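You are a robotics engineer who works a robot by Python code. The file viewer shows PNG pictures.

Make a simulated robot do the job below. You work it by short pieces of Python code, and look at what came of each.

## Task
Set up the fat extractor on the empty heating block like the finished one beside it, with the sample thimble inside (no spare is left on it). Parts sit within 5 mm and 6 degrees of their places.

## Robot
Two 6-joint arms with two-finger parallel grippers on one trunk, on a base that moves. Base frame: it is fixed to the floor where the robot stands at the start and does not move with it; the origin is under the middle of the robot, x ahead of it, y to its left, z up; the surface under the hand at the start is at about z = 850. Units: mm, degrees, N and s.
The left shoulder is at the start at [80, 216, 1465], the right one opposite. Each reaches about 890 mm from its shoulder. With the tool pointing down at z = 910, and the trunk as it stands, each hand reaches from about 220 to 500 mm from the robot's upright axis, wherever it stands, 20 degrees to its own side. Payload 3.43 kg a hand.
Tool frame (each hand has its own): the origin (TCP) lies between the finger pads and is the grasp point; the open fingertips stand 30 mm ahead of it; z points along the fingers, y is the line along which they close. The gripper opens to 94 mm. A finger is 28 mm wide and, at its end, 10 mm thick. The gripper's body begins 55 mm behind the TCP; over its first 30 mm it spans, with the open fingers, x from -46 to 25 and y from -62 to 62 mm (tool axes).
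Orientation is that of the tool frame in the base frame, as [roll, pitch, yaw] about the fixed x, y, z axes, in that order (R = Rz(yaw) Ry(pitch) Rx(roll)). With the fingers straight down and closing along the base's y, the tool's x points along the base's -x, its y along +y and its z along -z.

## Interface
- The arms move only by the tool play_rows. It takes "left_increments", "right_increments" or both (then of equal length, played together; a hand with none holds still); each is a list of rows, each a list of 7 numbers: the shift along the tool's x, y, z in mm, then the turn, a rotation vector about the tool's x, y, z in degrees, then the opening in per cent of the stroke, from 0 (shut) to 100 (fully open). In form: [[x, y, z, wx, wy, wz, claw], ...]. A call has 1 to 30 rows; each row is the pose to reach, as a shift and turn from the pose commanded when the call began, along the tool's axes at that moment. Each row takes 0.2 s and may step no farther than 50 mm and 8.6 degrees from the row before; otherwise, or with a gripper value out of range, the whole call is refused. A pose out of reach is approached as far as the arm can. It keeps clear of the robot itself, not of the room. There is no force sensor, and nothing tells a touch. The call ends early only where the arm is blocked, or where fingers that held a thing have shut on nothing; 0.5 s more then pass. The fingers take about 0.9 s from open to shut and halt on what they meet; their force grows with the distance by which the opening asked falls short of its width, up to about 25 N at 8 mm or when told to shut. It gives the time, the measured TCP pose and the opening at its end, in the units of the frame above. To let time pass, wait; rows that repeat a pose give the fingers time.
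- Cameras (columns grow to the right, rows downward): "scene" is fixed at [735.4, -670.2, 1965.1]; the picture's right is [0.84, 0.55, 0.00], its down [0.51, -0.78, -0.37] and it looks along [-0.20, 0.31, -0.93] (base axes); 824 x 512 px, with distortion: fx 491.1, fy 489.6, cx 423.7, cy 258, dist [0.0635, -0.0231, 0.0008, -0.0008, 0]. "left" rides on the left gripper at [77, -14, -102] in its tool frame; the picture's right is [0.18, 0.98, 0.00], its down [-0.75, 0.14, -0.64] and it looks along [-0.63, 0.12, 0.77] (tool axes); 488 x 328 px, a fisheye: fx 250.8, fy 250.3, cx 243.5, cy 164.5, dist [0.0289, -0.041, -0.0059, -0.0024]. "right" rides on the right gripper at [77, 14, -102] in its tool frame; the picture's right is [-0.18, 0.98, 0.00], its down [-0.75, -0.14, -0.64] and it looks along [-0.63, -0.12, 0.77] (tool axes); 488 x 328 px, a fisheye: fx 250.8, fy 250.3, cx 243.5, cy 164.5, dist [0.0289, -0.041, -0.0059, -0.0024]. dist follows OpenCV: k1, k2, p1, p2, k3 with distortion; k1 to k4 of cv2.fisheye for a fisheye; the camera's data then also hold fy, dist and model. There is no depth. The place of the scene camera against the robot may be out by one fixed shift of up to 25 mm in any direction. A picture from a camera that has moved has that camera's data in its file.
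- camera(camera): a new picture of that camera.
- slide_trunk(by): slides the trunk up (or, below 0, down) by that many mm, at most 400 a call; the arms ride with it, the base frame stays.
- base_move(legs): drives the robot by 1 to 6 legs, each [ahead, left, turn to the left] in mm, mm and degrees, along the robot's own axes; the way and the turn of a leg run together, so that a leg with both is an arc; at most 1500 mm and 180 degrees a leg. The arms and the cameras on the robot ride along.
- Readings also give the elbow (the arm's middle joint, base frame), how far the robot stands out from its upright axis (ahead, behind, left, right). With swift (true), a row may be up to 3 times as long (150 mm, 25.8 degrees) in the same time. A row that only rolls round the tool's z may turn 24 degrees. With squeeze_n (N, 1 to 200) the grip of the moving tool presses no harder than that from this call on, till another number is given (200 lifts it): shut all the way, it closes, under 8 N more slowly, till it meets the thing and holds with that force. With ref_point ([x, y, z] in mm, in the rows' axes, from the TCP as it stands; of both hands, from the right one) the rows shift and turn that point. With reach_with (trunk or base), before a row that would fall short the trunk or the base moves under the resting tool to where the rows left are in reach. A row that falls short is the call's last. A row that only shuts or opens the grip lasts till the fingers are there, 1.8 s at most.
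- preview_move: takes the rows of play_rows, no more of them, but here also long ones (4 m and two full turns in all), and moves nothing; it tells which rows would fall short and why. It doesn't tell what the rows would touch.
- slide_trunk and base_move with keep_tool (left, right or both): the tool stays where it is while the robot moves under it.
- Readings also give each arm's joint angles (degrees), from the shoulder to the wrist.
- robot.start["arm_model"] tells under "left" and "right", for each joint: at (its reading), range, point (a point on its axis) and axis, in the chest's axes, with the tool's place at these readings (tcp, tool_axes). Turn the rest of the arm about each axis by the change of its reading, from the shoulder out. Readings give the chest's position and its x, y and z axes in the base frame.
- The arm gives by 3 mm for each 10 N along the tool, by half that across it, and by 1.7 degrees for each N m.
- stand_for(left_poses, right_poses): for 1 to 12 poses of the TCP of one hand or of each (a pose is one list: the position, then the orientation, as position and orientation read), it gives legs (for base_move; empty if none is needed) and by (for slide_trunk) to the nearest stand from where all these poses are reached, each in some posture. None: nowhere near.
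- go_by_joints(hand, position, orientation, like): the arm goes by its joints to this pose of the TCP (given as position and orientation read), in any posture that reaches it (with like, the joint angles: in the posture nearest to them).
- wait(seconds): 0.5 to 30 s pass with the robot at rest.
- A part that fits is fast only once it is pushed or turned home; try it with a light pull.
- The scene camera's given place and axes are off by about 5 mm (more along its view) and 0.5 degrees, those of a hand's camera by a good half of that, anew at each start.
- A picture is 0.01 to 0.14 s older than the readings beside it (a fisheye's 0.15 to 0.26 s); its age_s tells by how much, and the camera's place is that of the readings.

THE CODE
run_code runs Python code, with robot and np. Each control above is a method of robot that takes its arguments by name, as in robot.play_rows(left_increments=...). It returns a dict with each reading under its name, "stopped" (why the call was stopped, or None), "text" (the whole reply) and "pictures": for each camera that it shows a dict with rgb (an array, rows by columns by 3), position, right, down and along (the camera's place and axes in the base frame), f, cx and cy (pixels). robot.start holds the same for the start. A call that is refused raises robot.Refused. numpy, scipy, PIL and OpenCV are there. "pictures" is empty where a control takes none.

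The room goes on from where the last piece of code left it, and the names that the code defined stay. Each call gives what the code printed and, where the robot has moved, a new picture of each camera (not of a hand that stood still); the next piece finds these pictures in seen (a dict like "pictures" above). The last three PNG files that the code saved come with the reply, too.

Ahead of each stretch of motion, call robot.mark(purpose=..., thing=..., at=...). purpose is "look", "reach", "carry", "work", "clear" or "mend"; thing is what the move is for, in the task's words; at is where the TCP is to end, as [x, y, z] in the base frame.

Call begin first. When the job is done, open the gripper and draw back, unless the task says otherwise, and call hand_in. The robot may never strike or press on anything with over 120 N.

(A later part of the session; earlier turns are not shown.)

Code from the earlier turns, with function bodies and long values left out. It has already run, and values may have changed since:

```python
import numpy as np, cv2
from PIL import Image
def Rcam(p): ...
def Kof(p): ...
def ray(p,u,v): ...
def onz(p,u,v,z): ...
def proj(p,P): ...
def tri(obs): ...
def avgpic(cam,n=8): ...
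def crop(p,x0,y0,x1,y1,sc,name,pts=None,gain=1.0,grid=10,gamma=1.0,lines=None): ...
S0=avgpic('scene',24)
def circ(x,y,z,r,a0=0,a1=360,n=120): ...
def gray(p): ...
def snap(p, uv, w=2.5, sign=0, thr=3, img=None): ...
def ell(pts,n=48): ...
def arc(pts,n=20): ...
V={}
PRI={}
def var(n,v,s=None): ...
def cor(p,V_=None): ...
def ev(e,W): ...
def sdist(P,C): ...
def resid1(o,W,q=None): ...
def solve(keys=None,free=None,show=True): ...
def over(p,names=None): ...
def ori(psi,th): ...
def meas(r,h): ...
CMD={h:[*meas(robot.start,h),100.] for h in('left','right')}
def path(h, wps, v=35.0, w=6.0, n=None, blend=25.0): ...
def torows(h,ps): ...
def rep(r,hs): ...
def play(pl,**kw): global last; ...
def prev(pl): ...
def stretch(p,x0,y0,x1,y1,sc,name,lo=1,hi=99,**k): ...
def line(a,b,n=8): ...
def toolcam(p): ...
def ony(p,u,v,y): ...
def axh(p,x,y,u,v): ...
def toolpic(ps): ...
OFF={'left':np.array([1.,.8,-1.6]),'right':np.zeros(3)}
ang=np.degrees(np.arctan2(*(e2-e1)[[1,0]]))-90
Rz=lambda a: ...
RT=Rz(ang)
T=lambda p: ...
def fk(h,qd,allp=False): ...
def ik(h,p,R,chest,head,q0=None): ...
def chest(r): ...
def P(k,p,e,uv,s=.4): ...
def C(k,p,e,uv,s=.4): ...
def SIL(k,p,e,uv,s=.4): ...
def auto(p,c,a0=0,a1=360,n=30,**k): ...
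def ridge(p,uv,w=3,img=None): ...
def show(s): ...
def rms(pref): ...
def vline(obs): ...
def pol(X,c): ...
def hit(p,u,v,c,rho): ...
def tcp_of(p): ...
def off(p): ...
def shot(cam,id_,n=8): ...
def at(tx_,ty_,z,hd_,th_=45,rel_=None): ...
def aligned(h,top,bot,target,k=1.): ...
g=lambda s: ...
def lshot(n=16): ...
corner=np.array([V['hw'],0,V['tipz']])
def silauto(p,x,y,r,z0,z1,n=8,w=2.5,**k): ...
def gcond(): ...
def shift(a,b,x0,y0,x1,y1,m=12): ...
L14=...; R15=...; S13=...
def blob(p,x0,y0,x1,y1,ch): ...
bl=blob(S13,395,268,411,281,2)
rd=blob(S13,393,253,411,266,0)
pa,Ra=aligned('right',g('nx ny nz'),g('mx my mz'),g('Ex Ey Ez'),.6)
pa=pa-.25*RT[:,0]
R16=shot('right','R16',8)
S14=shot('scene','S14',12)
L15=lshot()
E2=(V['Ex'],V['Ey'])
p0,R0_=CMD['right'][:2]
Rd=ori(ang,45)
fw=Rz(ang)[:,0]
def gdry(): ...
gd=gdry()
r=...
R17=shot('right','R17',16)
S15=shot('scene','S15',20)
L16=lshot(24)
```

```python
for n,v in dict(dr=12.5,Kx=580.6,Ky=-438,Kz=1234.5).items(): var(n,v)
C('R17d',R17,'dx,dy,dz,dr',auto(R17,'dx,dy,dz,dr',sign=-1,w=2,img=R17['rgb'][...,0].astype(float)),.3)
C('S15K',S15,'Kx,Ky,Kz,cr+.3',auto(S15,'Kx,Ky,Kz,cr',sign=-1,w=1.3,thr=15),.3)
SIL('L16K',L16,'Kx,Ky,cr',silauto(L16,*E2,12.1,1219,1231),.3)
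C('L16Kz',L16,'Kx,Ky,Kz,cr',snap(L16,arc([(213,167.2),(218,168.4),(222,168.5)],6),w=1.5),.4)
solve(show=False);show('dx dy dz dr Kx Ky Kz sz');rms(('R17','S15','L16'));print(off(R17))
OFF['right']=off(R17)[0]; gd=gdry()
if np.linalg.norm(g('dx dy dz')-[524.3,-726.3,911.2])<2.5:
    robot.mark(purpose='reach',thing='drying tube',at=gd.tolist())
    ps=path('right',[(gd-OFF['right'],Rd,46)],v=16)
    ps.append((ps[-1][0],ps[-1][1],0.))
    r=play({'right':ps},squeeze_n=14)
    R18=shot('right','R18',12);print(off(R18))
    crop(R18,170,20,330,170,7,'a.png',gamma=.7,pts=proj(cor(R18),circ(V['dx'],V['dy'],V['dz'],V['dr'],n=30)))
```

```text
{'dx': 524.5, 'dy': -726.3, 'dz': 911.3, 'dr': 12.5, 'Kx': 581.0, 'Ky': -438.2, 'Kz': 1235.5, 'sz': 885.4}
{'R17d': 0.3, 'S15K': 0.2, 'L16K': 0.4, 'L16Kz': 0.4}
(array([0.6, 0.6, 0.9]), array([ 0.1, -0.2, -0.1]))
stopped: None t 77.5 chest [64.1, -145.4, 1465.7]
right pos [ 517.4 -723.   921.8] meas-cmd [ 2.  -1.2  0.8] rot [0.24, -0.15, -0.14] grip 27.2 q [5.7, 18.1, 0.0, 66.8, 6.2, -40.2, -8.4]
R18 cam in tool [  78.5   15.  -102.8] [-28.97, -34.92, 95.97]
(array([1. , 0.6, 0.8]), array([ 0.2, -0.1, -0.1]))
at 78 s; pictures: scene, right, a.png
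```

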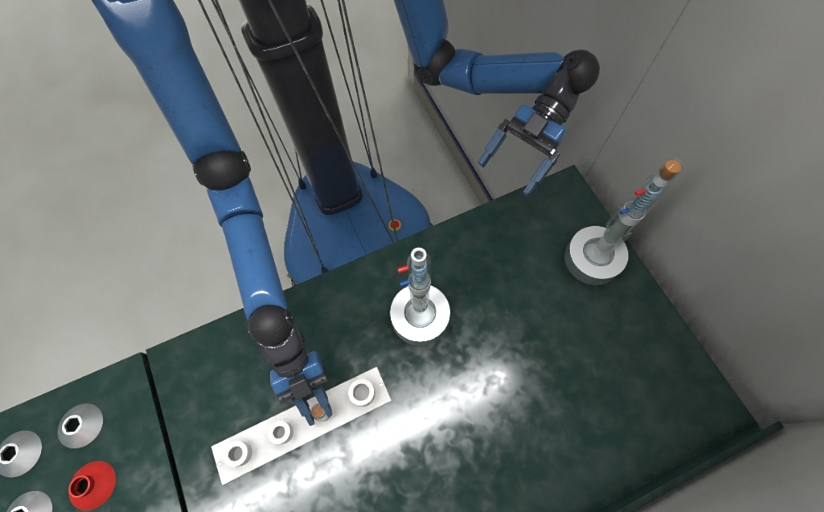

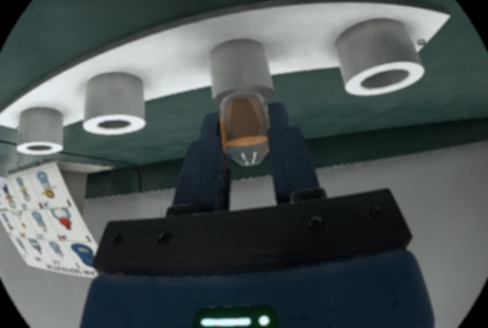

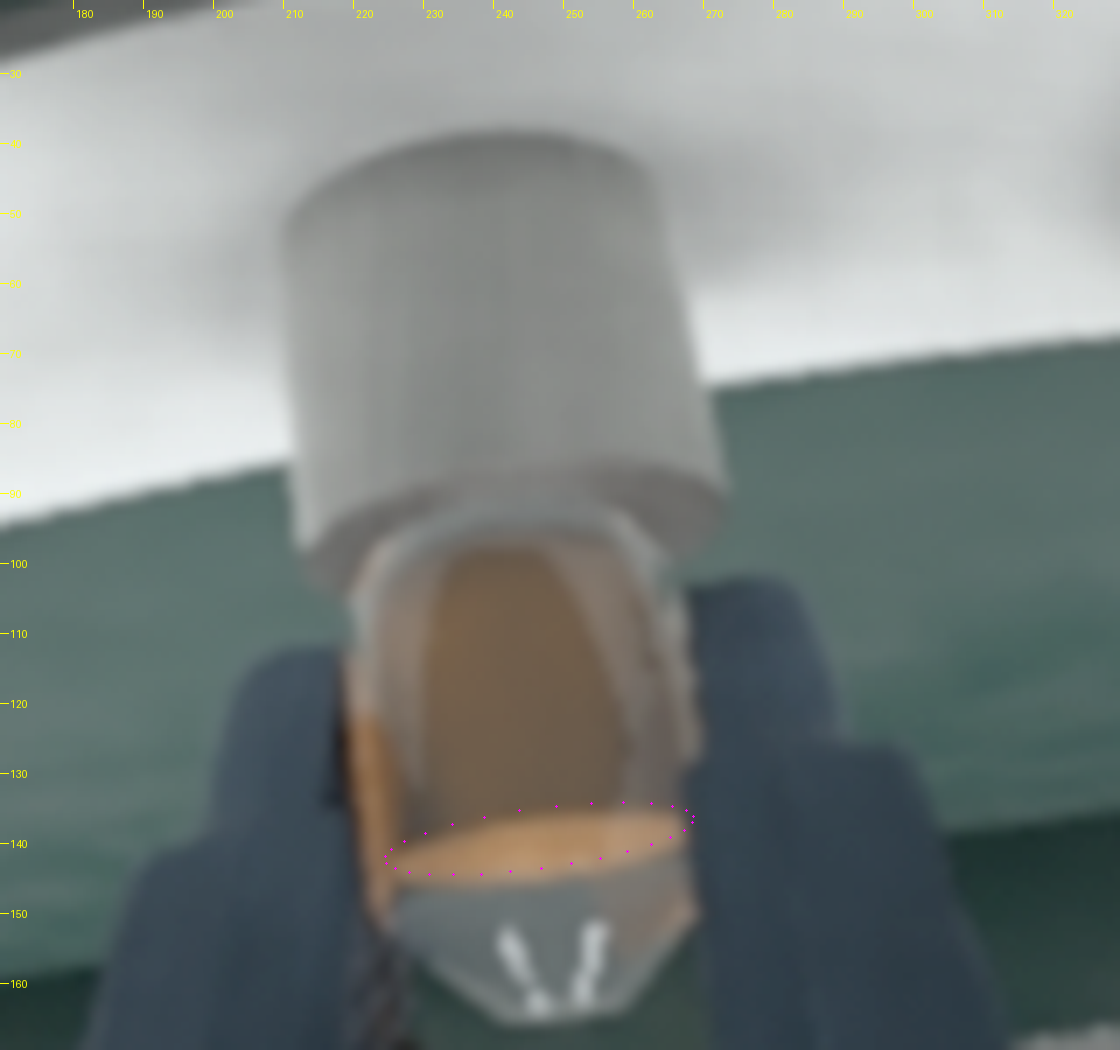

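```python
p0=CMD['right'][0].copy()
rel=Rd.T@(g('dx dy dz')-p0); Kt=T(g('Kx Ky Kz'))
robot.mark(purpose='carry',thing='drying tube',at=at(Kt[0],Kt[1],1261.5,20)[0].tolist())
ps=path('right',[(p0+[0,0,70],None,None),at(765,-275,1190,8),at(Kt[0]+3,-160,1304,16),at(Kt[0],Kt[1],1297,20)],v=28,blend=20)
pv=prev({'right':ps});print(len(ps),pv['text'])
if 'every row' in pv['text']:
    r=play({'right':ps})
    R19=shot('right','R19',16);S16=shot('scene','S16',16);L17=lshot(24);print(off(R19),shift(R18,R19,228,130,264,160));K2=(V['Kx'],V['Ky'])
    crop(L17,180,140,250,220,12,'b.png',grid=10,pts=np.r_[proj(cor(L17),circ(*K2,V['Kz'],12.1,n=20)),proj(cor(L17),circ(*K2,1271,7.3,n=20)),proj(cor(L17),circ(*K2,1251,7.3,n=20))])
    crop(R19,170,0,330,170,7,'a.png',gamma=.7,pts=np.r_[proj(cor(R19),circ(*K2,V['Kz'],12.1,n=30)),proj(cor(R19),circ(*K2,1297,12.5,n=30))])
    crop(S16,390,215,450,280,12,'c.png',grid=5,pts=proj(cor(S16),circ(*K2,1297,12.5,n=30)))
```

```text
26 every row is in reach
stopped: None t 83.2 chest [64.0, -145.4, 1465.7]
right pos [ 572.2 -436.7 1307.2] meas-cmd [1.3 0.3 0.4] rot [0.0, -0.0, 0.08] grip 27.2 q [-25.7, 34.1, 0.0, 119.2, -4.3, -108.3, 2.7]
R19 cam in tool [  79.3   12.9 -101.1] [-29.14, -34.95, 96.05]
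(array([ 0. , -0.4, -1.1]), array([ 0. , -0.2,  0.2])) (0.68, -1, 1)
at 83 s; pictures: scene, right, b.png, a.png, c.png
```

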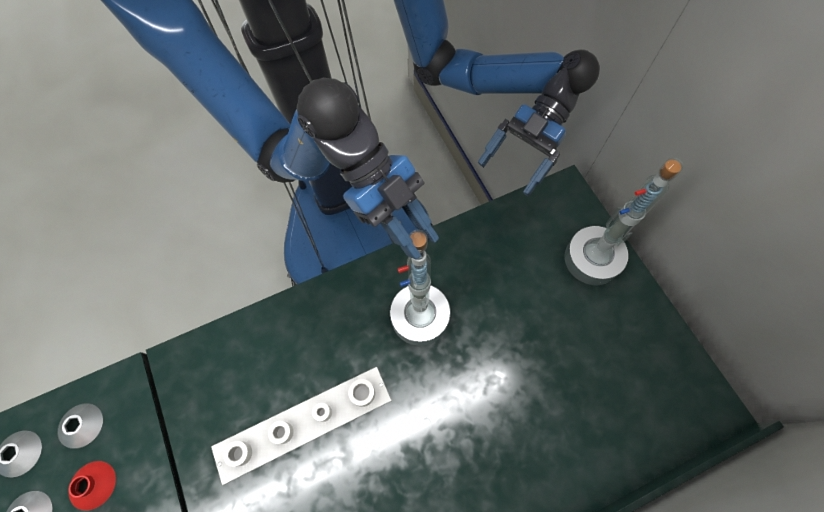

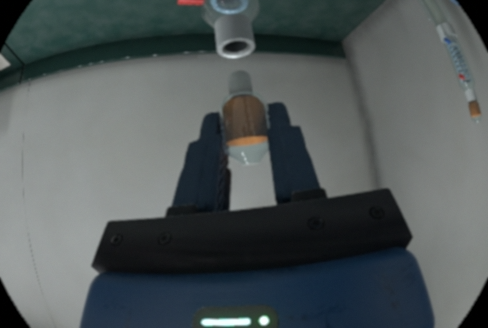

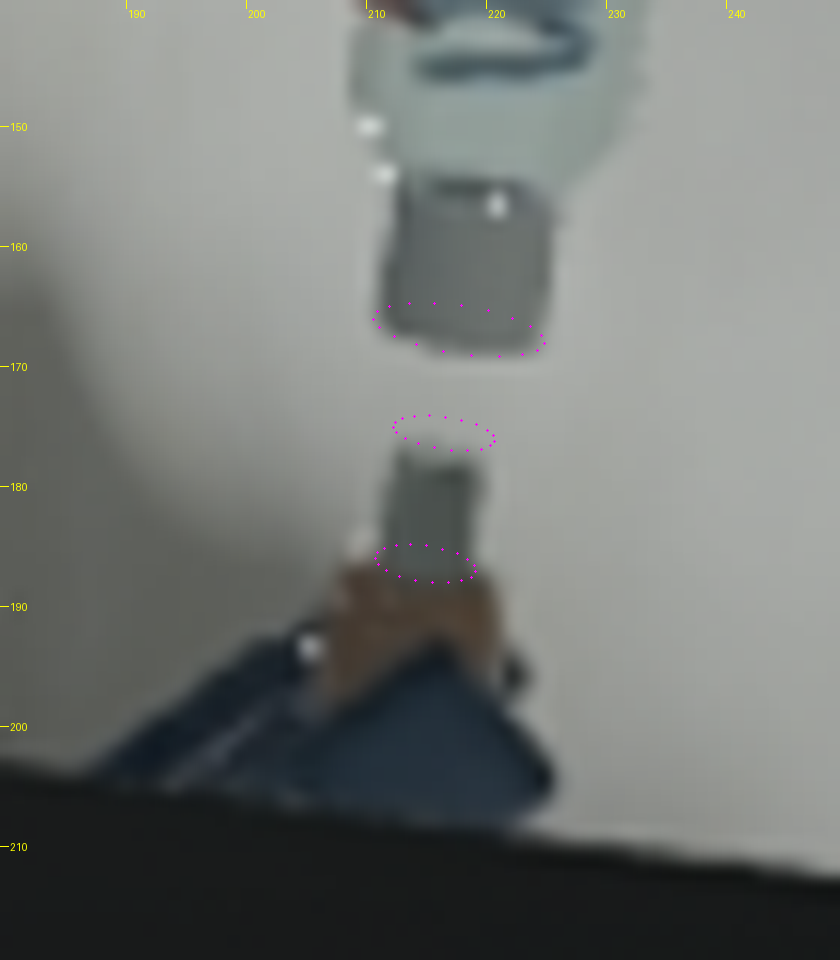

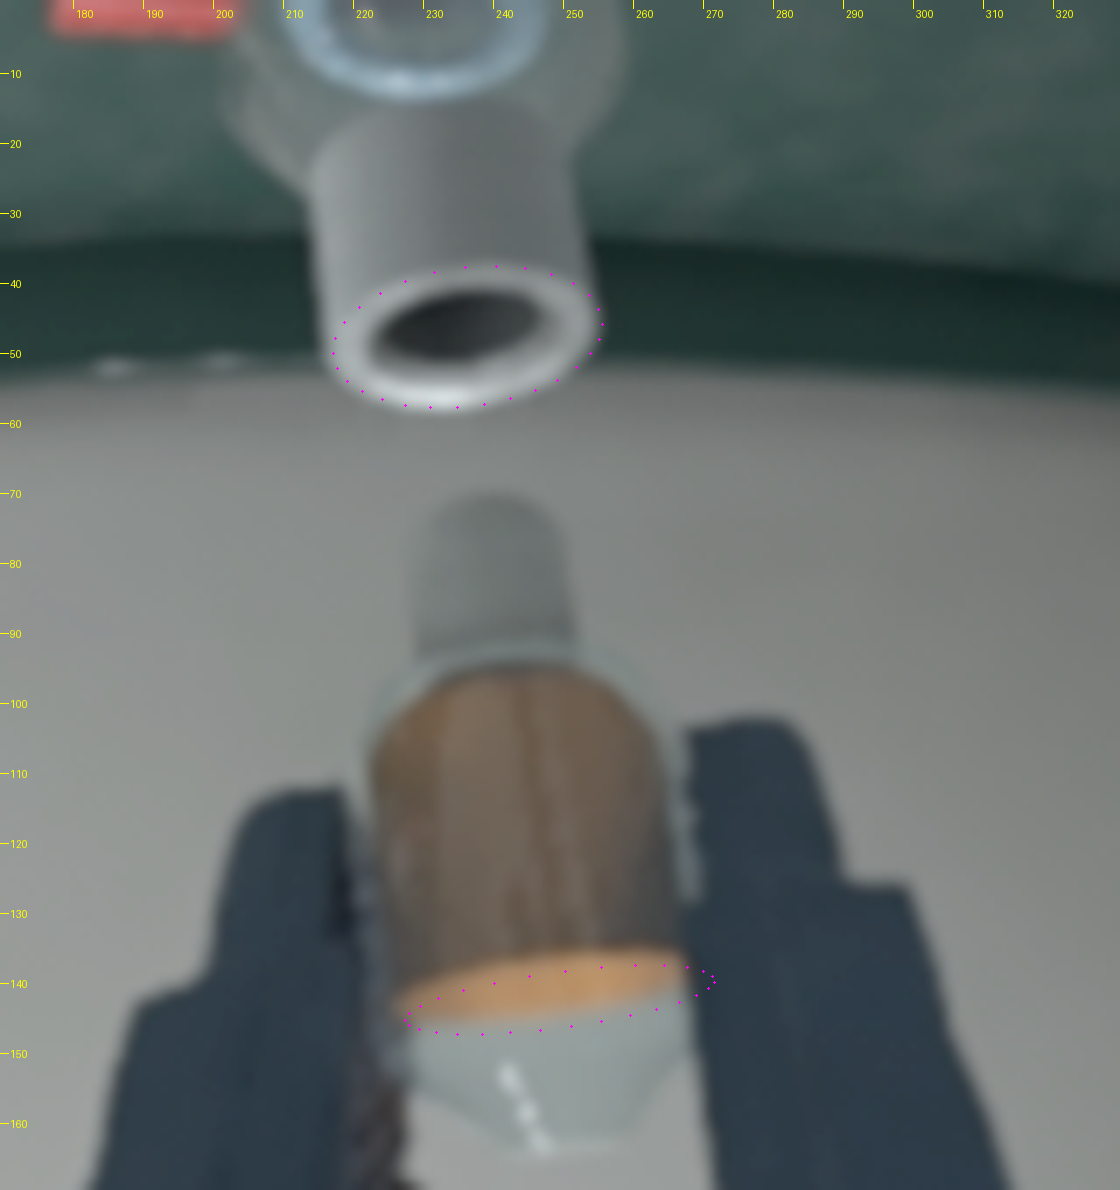

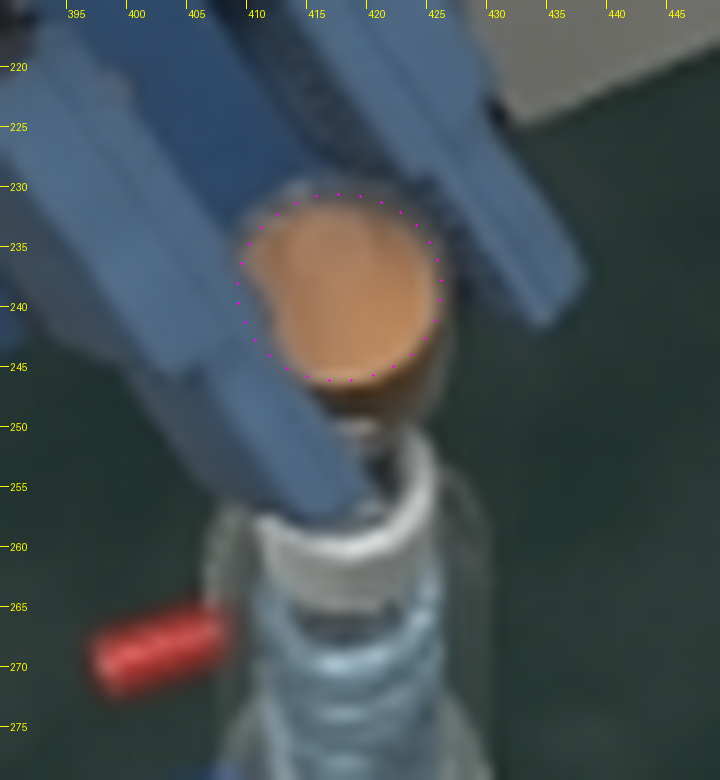

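```python
for n,v in dict(wx=581,wy=-438.5,wr=6.7,ox=581,oy=-438.5,oz=1296).items(): var(n,v)
SIL('R19K',R19,'Kx,Ky,cr',np.r_[snap(R19,line((214,34),(215.3,48)),w=2),snap(R19,line((252.3,29),(255,42)),w=2)],.3)
C('R19Kc',R19,'Kx,Ky,Kz,cr',auto(R19,'Kx,Ky,Kz,cr',sign=-1,w=2,thr=3),.5)
SIL('R19w',R19,'wx,wy,wr',np.r_[snap(R19,line((227.8,80),(228.8,91)),w=2,thr=.7),snap(R19,line((250,78),(252,90)),w=2,thr=.7)],.3)
SIL('L17w',L17,'wx,wy,wr',np.r_[snap(L17,line((212,179.5),(211.2,184.5)),w=1.5),snap(L17,line((219.6,180),(219,185.5)),w=1.5)],.25)
SIL('L17K',L17,'Kx,Ky,cr',silauto(L17,*K2,12.1,1221,1231),.25)
C('R19o',R19,'ox,oy,oz,dr',auto(R19,'ox,oy,oz,dr',sign=-1,w=3,img=R19['rgb'][...,0].astype(float)-.6*R19['rgb'][...,2]),.4)
C('S16o',S16,'ox,oy,oz,dr',auto(S16,'ox,oy,oz,dr',-90,150,sign=-1,w=1.5,img=S16['rgb'][...,0].astype(float)),.3)
solve(show=False);show('Kx Ky Kz wx wy wr ox oy oz');rms(('R19','L17','S16'));print(off(R19))
print('K',T(g('Kx Ky Kz')),'plug',T([V['wx'],V['wy'],0]),'top',T(g('ox oy oz')))
```

```text
{'Kx': 580.9, 'Ky': -438.5, 'Kz': 1235.6, 'wx': 580.6, 'wy': -439.1, 'wr': 6.7, 'ox': 581.1, 'oy': -439.0, 'oz': 1295.7}
{'R19K': 0.4, 'R19Kc': 0.3, 'R19w': 0.3, 'L17w': 0.2, 'L17K': 0.6, 'R19o': 0.3, 'S16o': 0.5}
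(array([ 0.5, -0.3, -1.3]), array([-0. , -0.2,  0.2]))
K [ 723.8  -75.7 1235.6] plug [723.9 -76.4   0. ] top [ 724.3  -76.  1295.7]
at 83 s; pictures: none, as the robot has not moved
```

```python
p0=CMD['right'][0].copy(); dxy=np.array([V['Kx']-V['wx'],V['Ky']-V['wy'],0]); tgt=p0+dxy+[0,0,-36.7]
robot.mark(purpose='carry',thing='drying tube',at=tgt.tolist())
r=play({'right':path('right',[(p0+dxy+[0,0,-10],None,0),(tgt,None,0)],v=6,blend=3)})
R20=shot('right','R20',12);L18=lshot(16);print(off(R20),shift(R19,R20,228,130,264,160))
crop(L18,180,120,250,205,11,'b.png',grid=10,pts=np.r_[proj(cor(L17),circ(*K2,V['Kz'],12.1,n=20))])
crop(R20,170,0,330,170,6,'a.png',gamma=.7,pts=np.r_[proj(cor(R20),circ(*K2,V['Kz'],12.1,n=30)),proj(cor(R20),circ(*K2,1261.5,12.5,n=30))])
```

```text
stopped: None t 85.2 chest [63.5, -145.2, 1465.7]
right pos [ 571.8 -436.  1272.8] meas-cmd [0.6 0.5 2.7] rot [-0.04, -0.2, 0.18] grip 27.2 q [-25.9, 29.3, 0.0, 118.5, -4.3, -102.8, 3.2]
R20 cam in tool [ 78.6  14.3 -99.9] [-28.77, -34.94, 96.16]
(array([0.7, 0.4, 0.2]), array([ 0. , -0.1,  0. ])) (1.0, 0, 0)
at 85 s; pictures: scene, right, b.png, a.png
```

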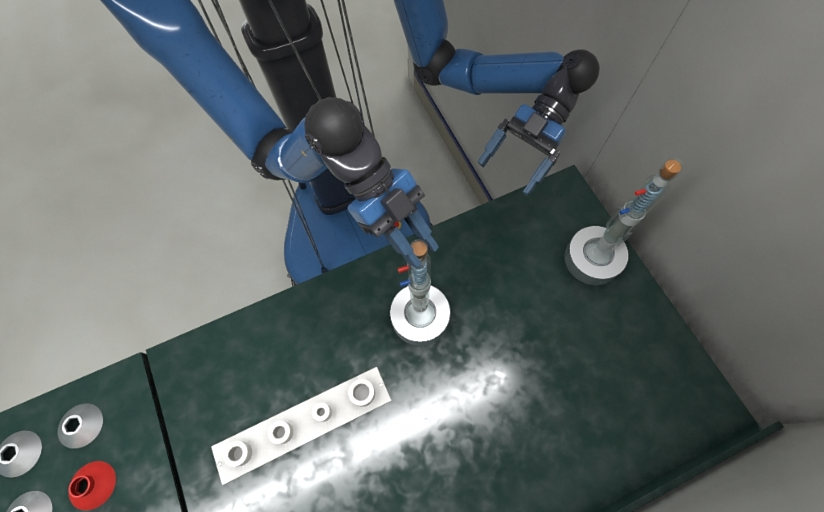

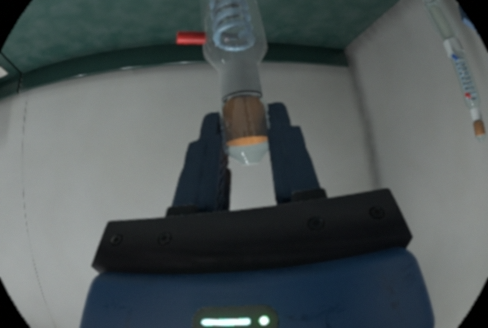

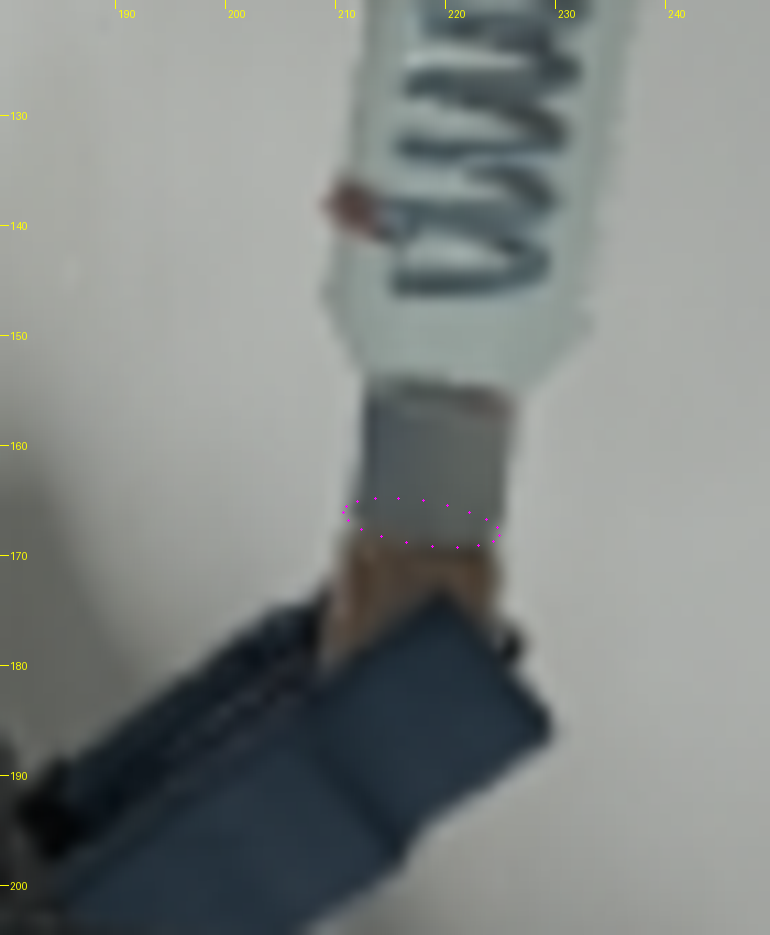

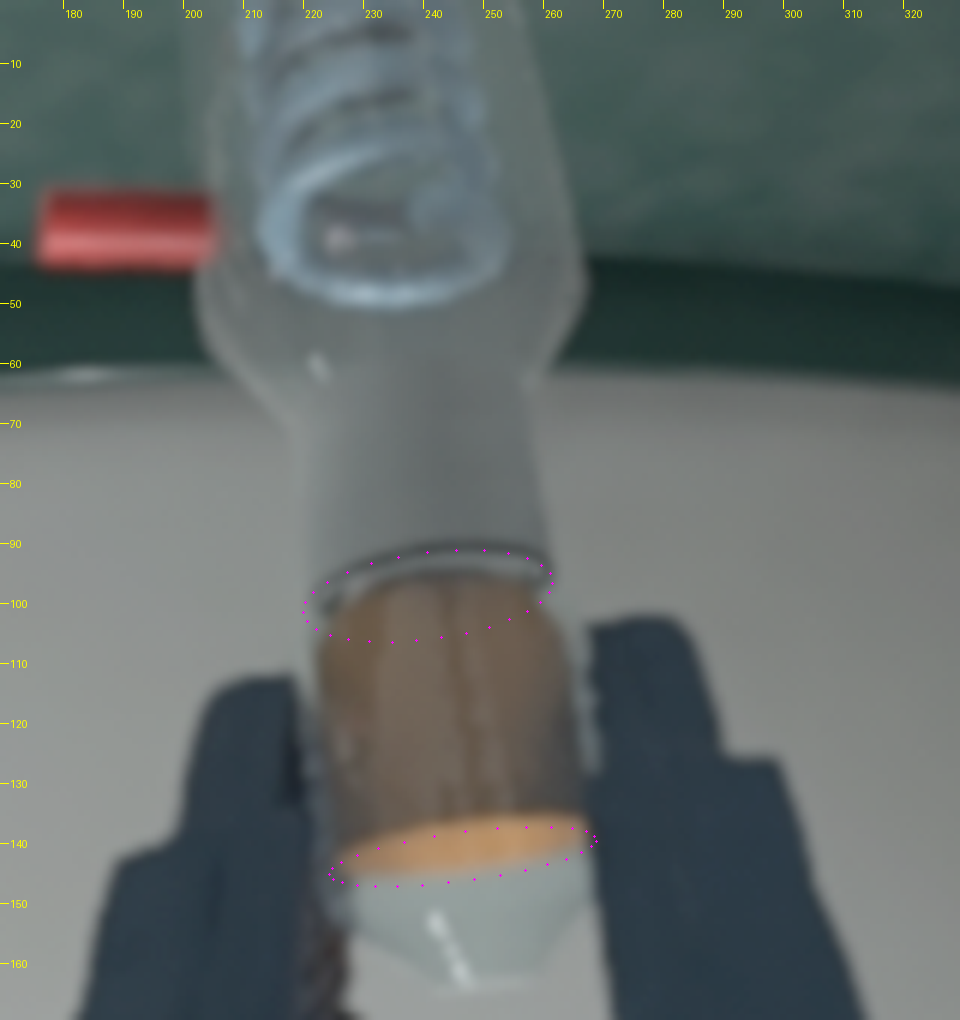

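```python
p0,R0_=CMD['right'][:2]; fw=Rz(ang+20)[:,0]; pe=p0-135*fw+[0,0,0]
robot.mark(purpose='clear',thing='drying tube',at=pe.tolist())
r=play({'right':[(p0,R0_,60.)]})
if r['right_grip_width']>46:
    ps=path('right',[(p0-55*fw+[0,0,5],ori(ang+20,41),66),(pe,ori(ang+20,33),100)],v=24,blend=15)
    pv=prev({'right':ps});print(len(ps),pv['text'])
    if 'every row' in pv['text']: r=play({'right':ps})
R21=shot('right','R21',16);S17=shot('scene','S17',20);L19=lshot(24)
B2=(V['bx'],V['by'])
for n,uv in dict(flasktop=(243.5,13),thimblebot=(241,25.3),thimbletop=(233.5,71)).items(): print(n,axh(L19,*B2,*uv))
bl=blob(S17,395,276,411,289,2);rd=blob(S17,393,262,411,275,0);og=blob(S17,405,236,430,258,0)
print('nipples',pol(onz(cor(S17),*rd,1194),g('Kx Ky')),pol(onz(cor(S17),*bl,1121.5),g('Ex Ey')))
im=Image.fromarray(L19['rgb'][0:205,180:280][::-1,::-1]).resize((600,1230),Image.LANCZOS);im.save('b.png')
crop(S17,370,140,700,360,4,'c.png',grid=0)
crop(np.clip(np.abs(S17['rgb'].astype(float)-S0['rgb'])*3,0,255),0,0,824,512,2,'a.png',grid=0)
```

```text
stopped: None t 85.9 chest [64.2, -145.6, 1465.6]
right pos [ 573.1 -436.  1270.4] meas-cmd [1.9 0.5 0.3] rot [-0.04, -0.2, 0.18] grip 56.0 q [-25.9, 29.2, 0.0, 118.5, -4.3, -102.7, 3.3]
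9 right hand would fall short: row 9 (row 9: joint 3 at its end (1 is at the shoulder); short by 7.0 mm and 1.0 degrees; no clear posture reaches the last pose from here; it does with the base -71.0 mm ahead and 71.0 to the left; it does with the tool turned by [-8.0, 2.0, -13.0] degrees about the base axes; with reach_with the robot looks for a place from which the rows are in reach)
R21 cam in tool [  78.2   14.  -101.3] [-28.75, -34.94, 96.07]
flasktop (np.float64(974.75), np.float64(0.3))
thimblebot (np.float64(997.25), np.float64(0.5))
thimbletop (np.float64(1075.0), np.float64(0.2))
nipples (33.6, -95.3) (26.8, -96.2)
at 86 s; pictures: scene, right, b.png, c.png, a.png
```

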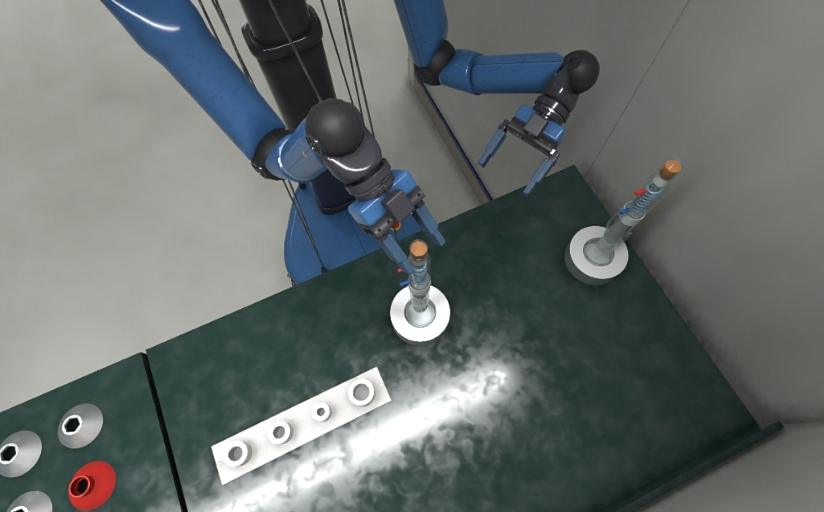

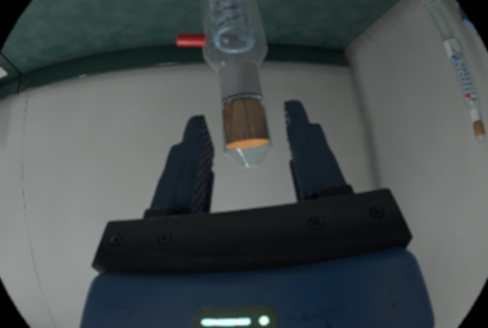

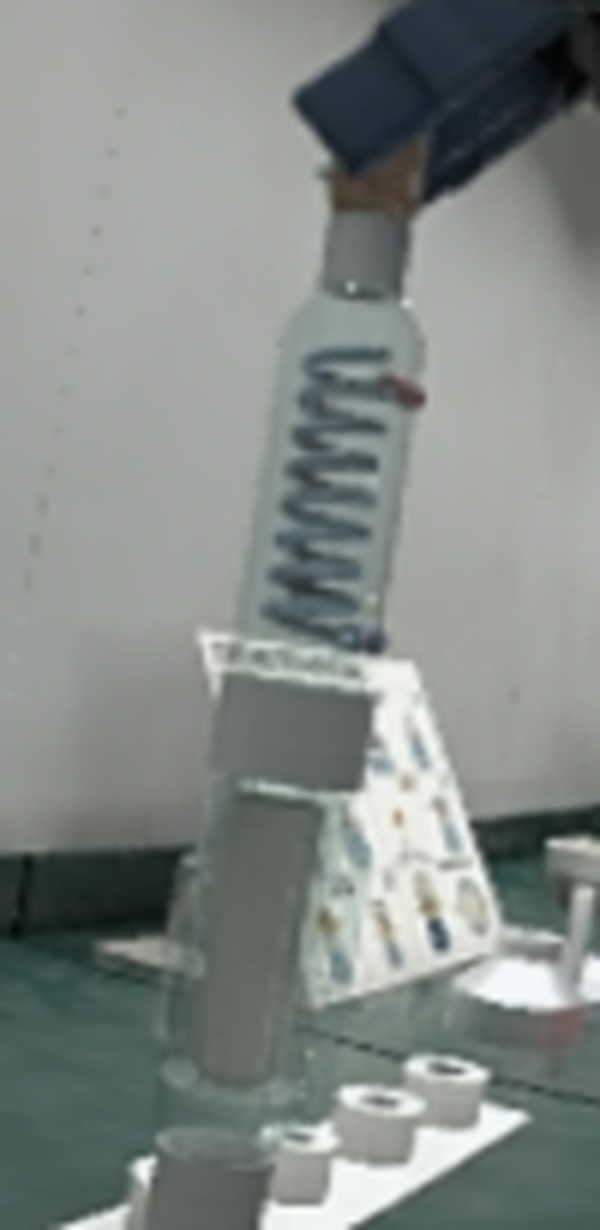

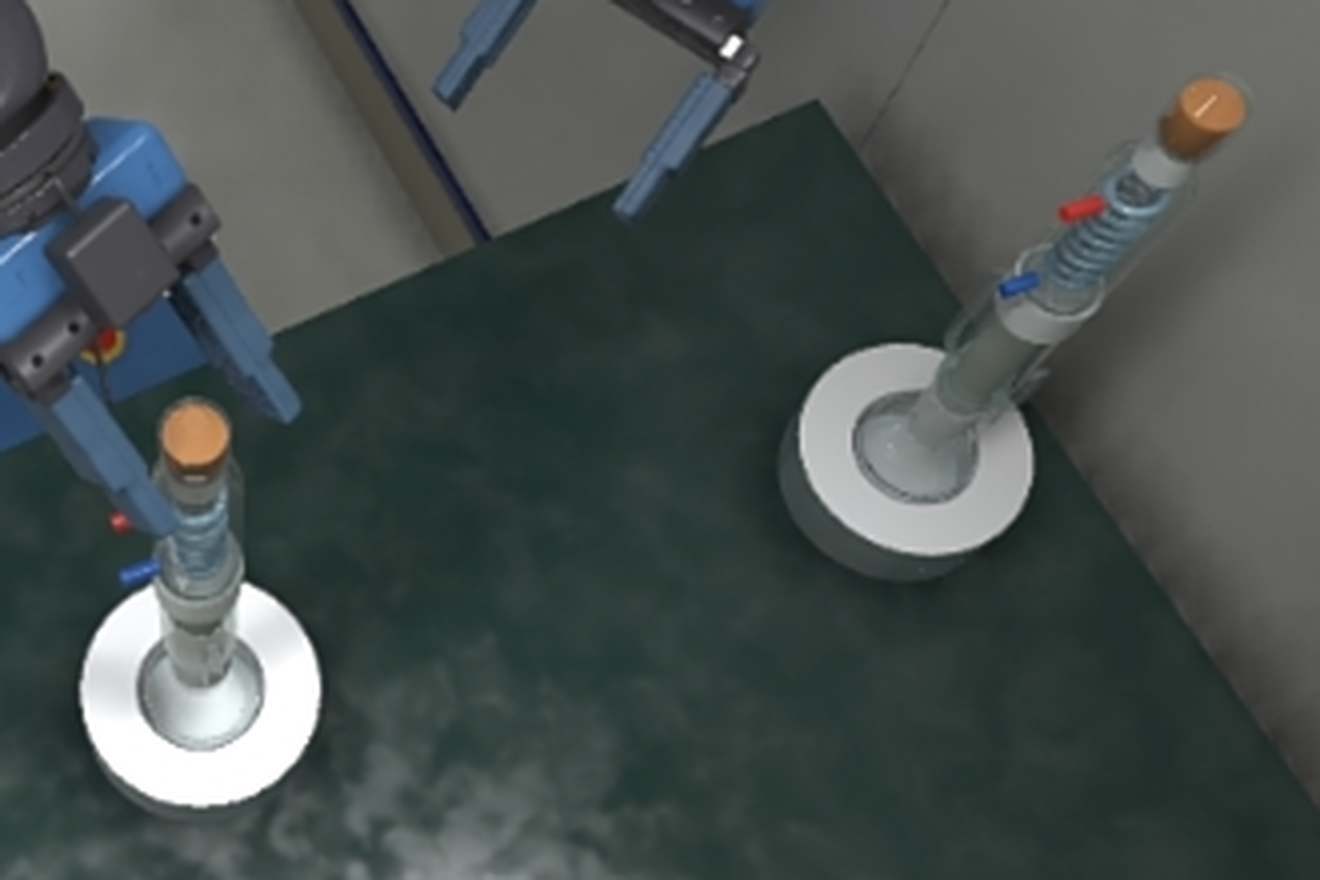

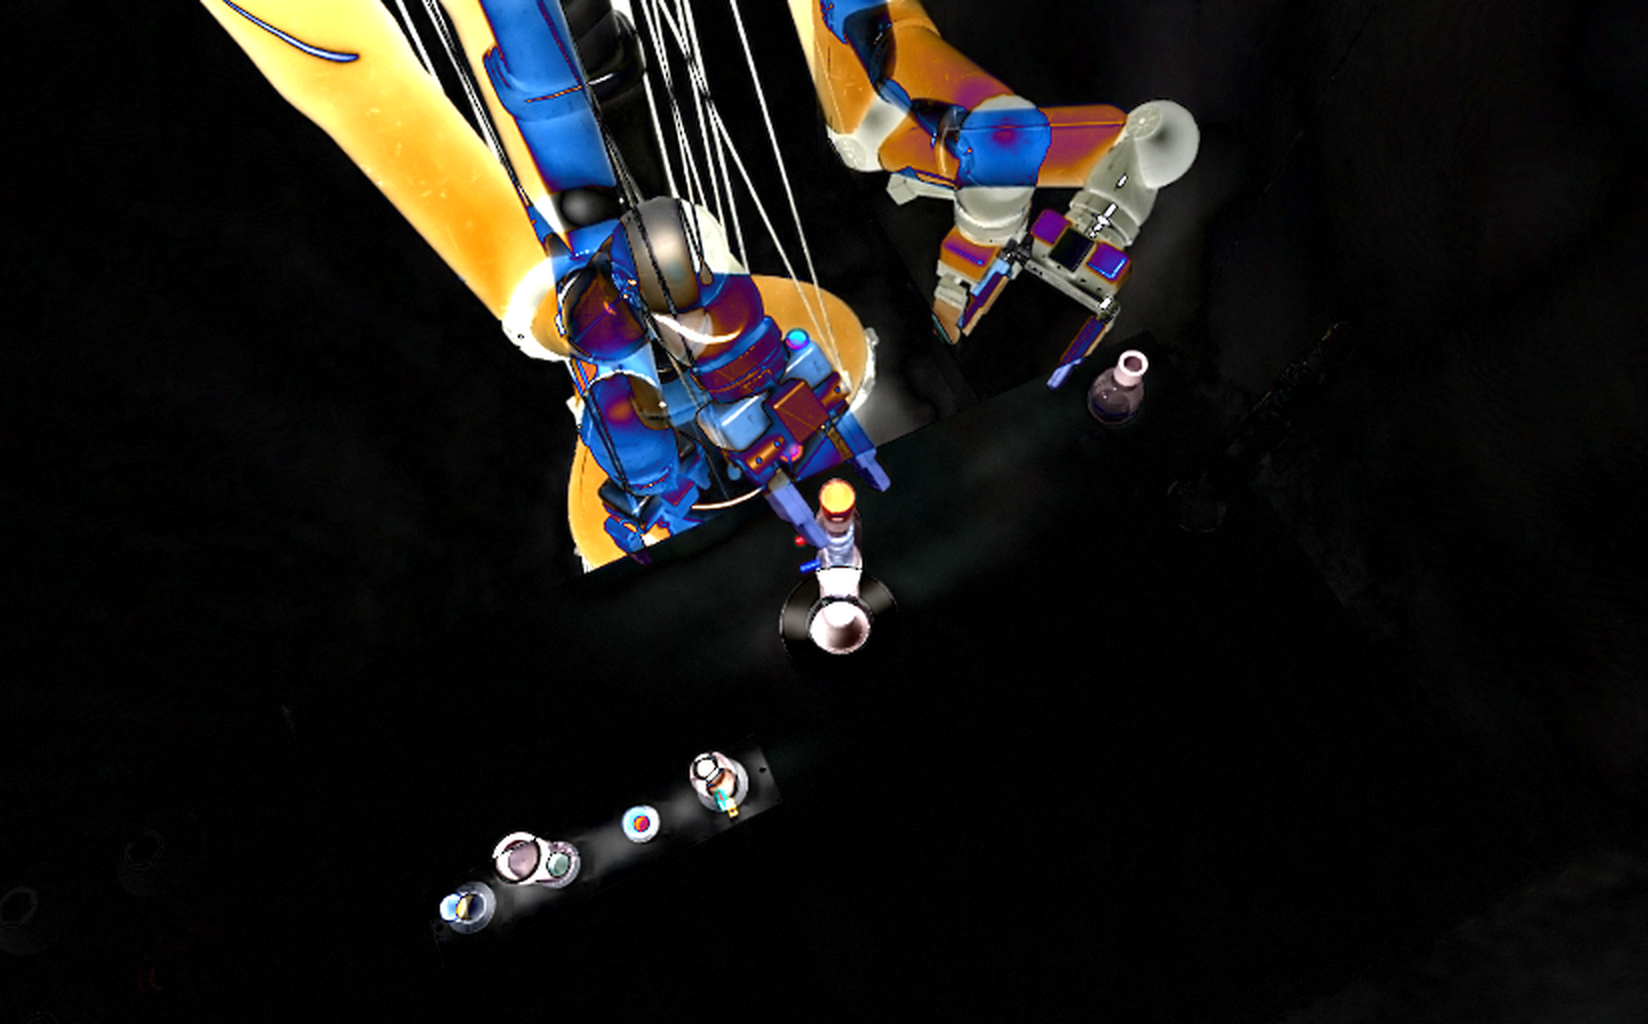

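```python
p0,R0_=CMD['right'][:2]; pe=RT@np.array([630,-205,1200.])
ps=path('right',[(p0-72*fw+[0,0,3],ori(ang+20,40),68),(pe,ori(ang+14,40),100)],v=24,blend=15)
pv=prev({'right':ps});print(len(ps),pv['text'])
if 'every row' in pv['text']:
    robot.mark(purpose='clear',thing='drying tube',at=pe.tolist())
    r=play({'right':ps})
R22=shot('right','R22',16);S18=shot('scene','S18',20);L20=lshot(24)
bl=blob(S18,395,276,411,289,2);rd=blob(S18,393,262,411,275,0)
print('nipples',pol(onz(cor(S18),*rd,1194),g('Kx Ky')),pol(onz(cor(S18),*bl,1121.5),g('Ex Ey')))
def model(x,y): return np.concatenate([circ(x,y,z,r_,n=14) for z,r_ in((975.3,16.3),(1082,21.2),(1108,21.2),(1235.5,12.1),(1261.3,12.5))])
crop(L20,180,0,280,205,6,'b.png',pts=proj(cor(L20),model(*B2)))
crop(S18,370,140,700,360,4,'c.png',grid=0,pts=proj(cor(S18),np.r_[model(*B2),model(V['gx'],V['gy'])]))
```

```text
12 every row is in reach
stopped: None t 88.7 chest [63.9, -145.4, 1465.7]
right pos [ 434.9 -501.1 1200.1] meas-cmd [ 1.1 -0.3  0.1] rot [0.15, 0.06, 0.23] grip 92.6 q [-13.1, 2.4, 0.0, 139.8, 0.8, -92.2, -0.5]
R22 cam in tool [  76.2   12.8 -101.1] [-29.05, -34.99, 95.95]
nipples (27.5, -96.4) (26.9, -96.2)
at 89 s; pictures: scene, right, b.png, c.png
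```

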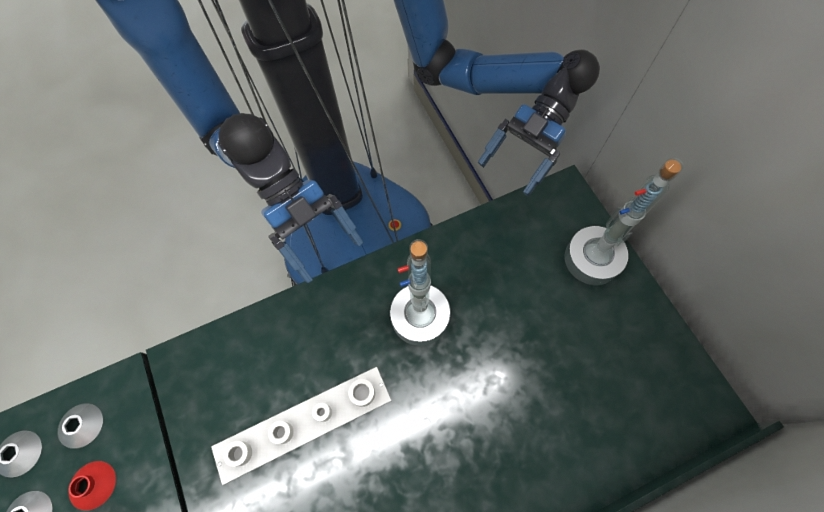

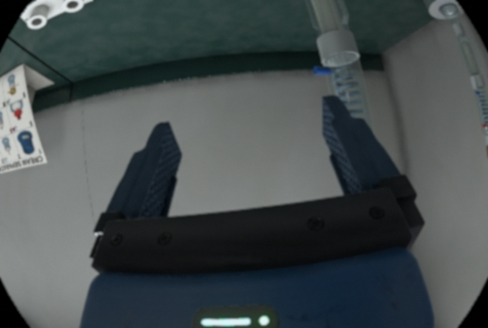

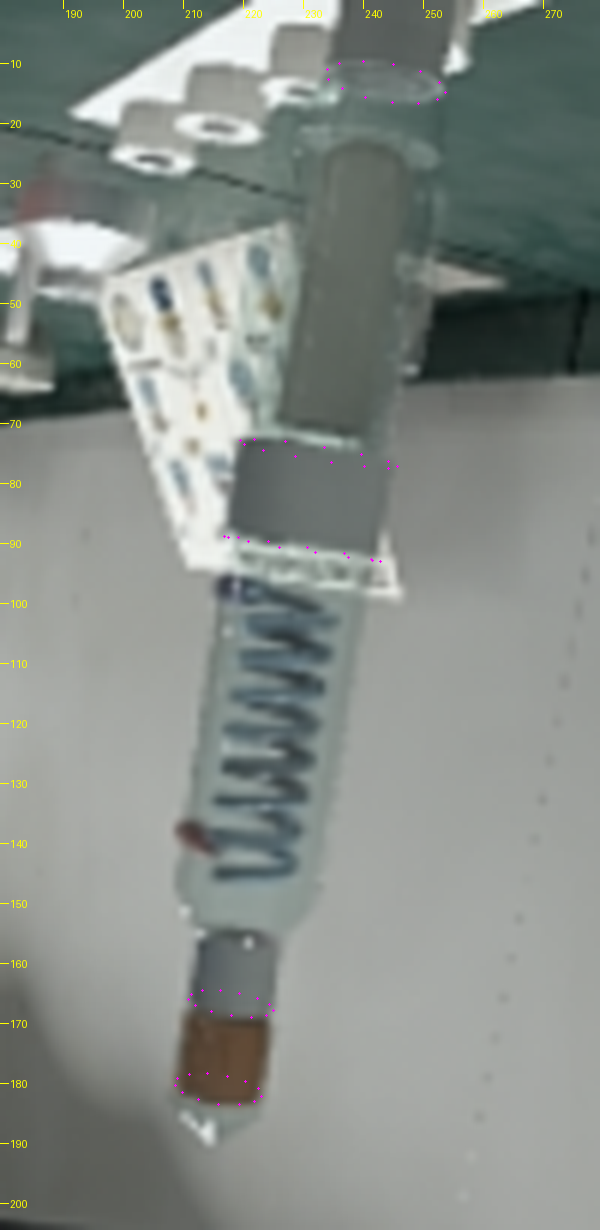

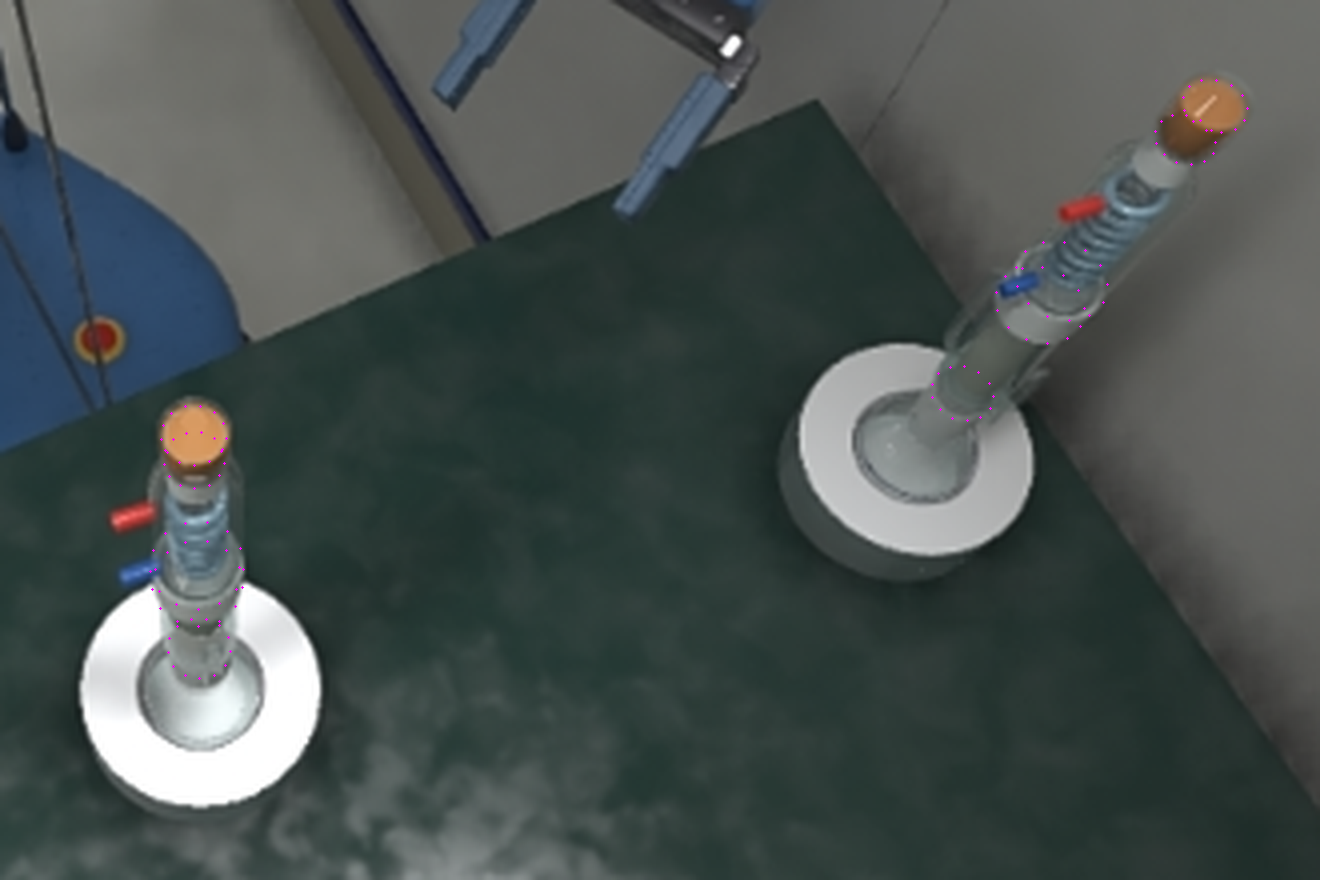

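Request:
hand_in()

```text
Handed in.
```

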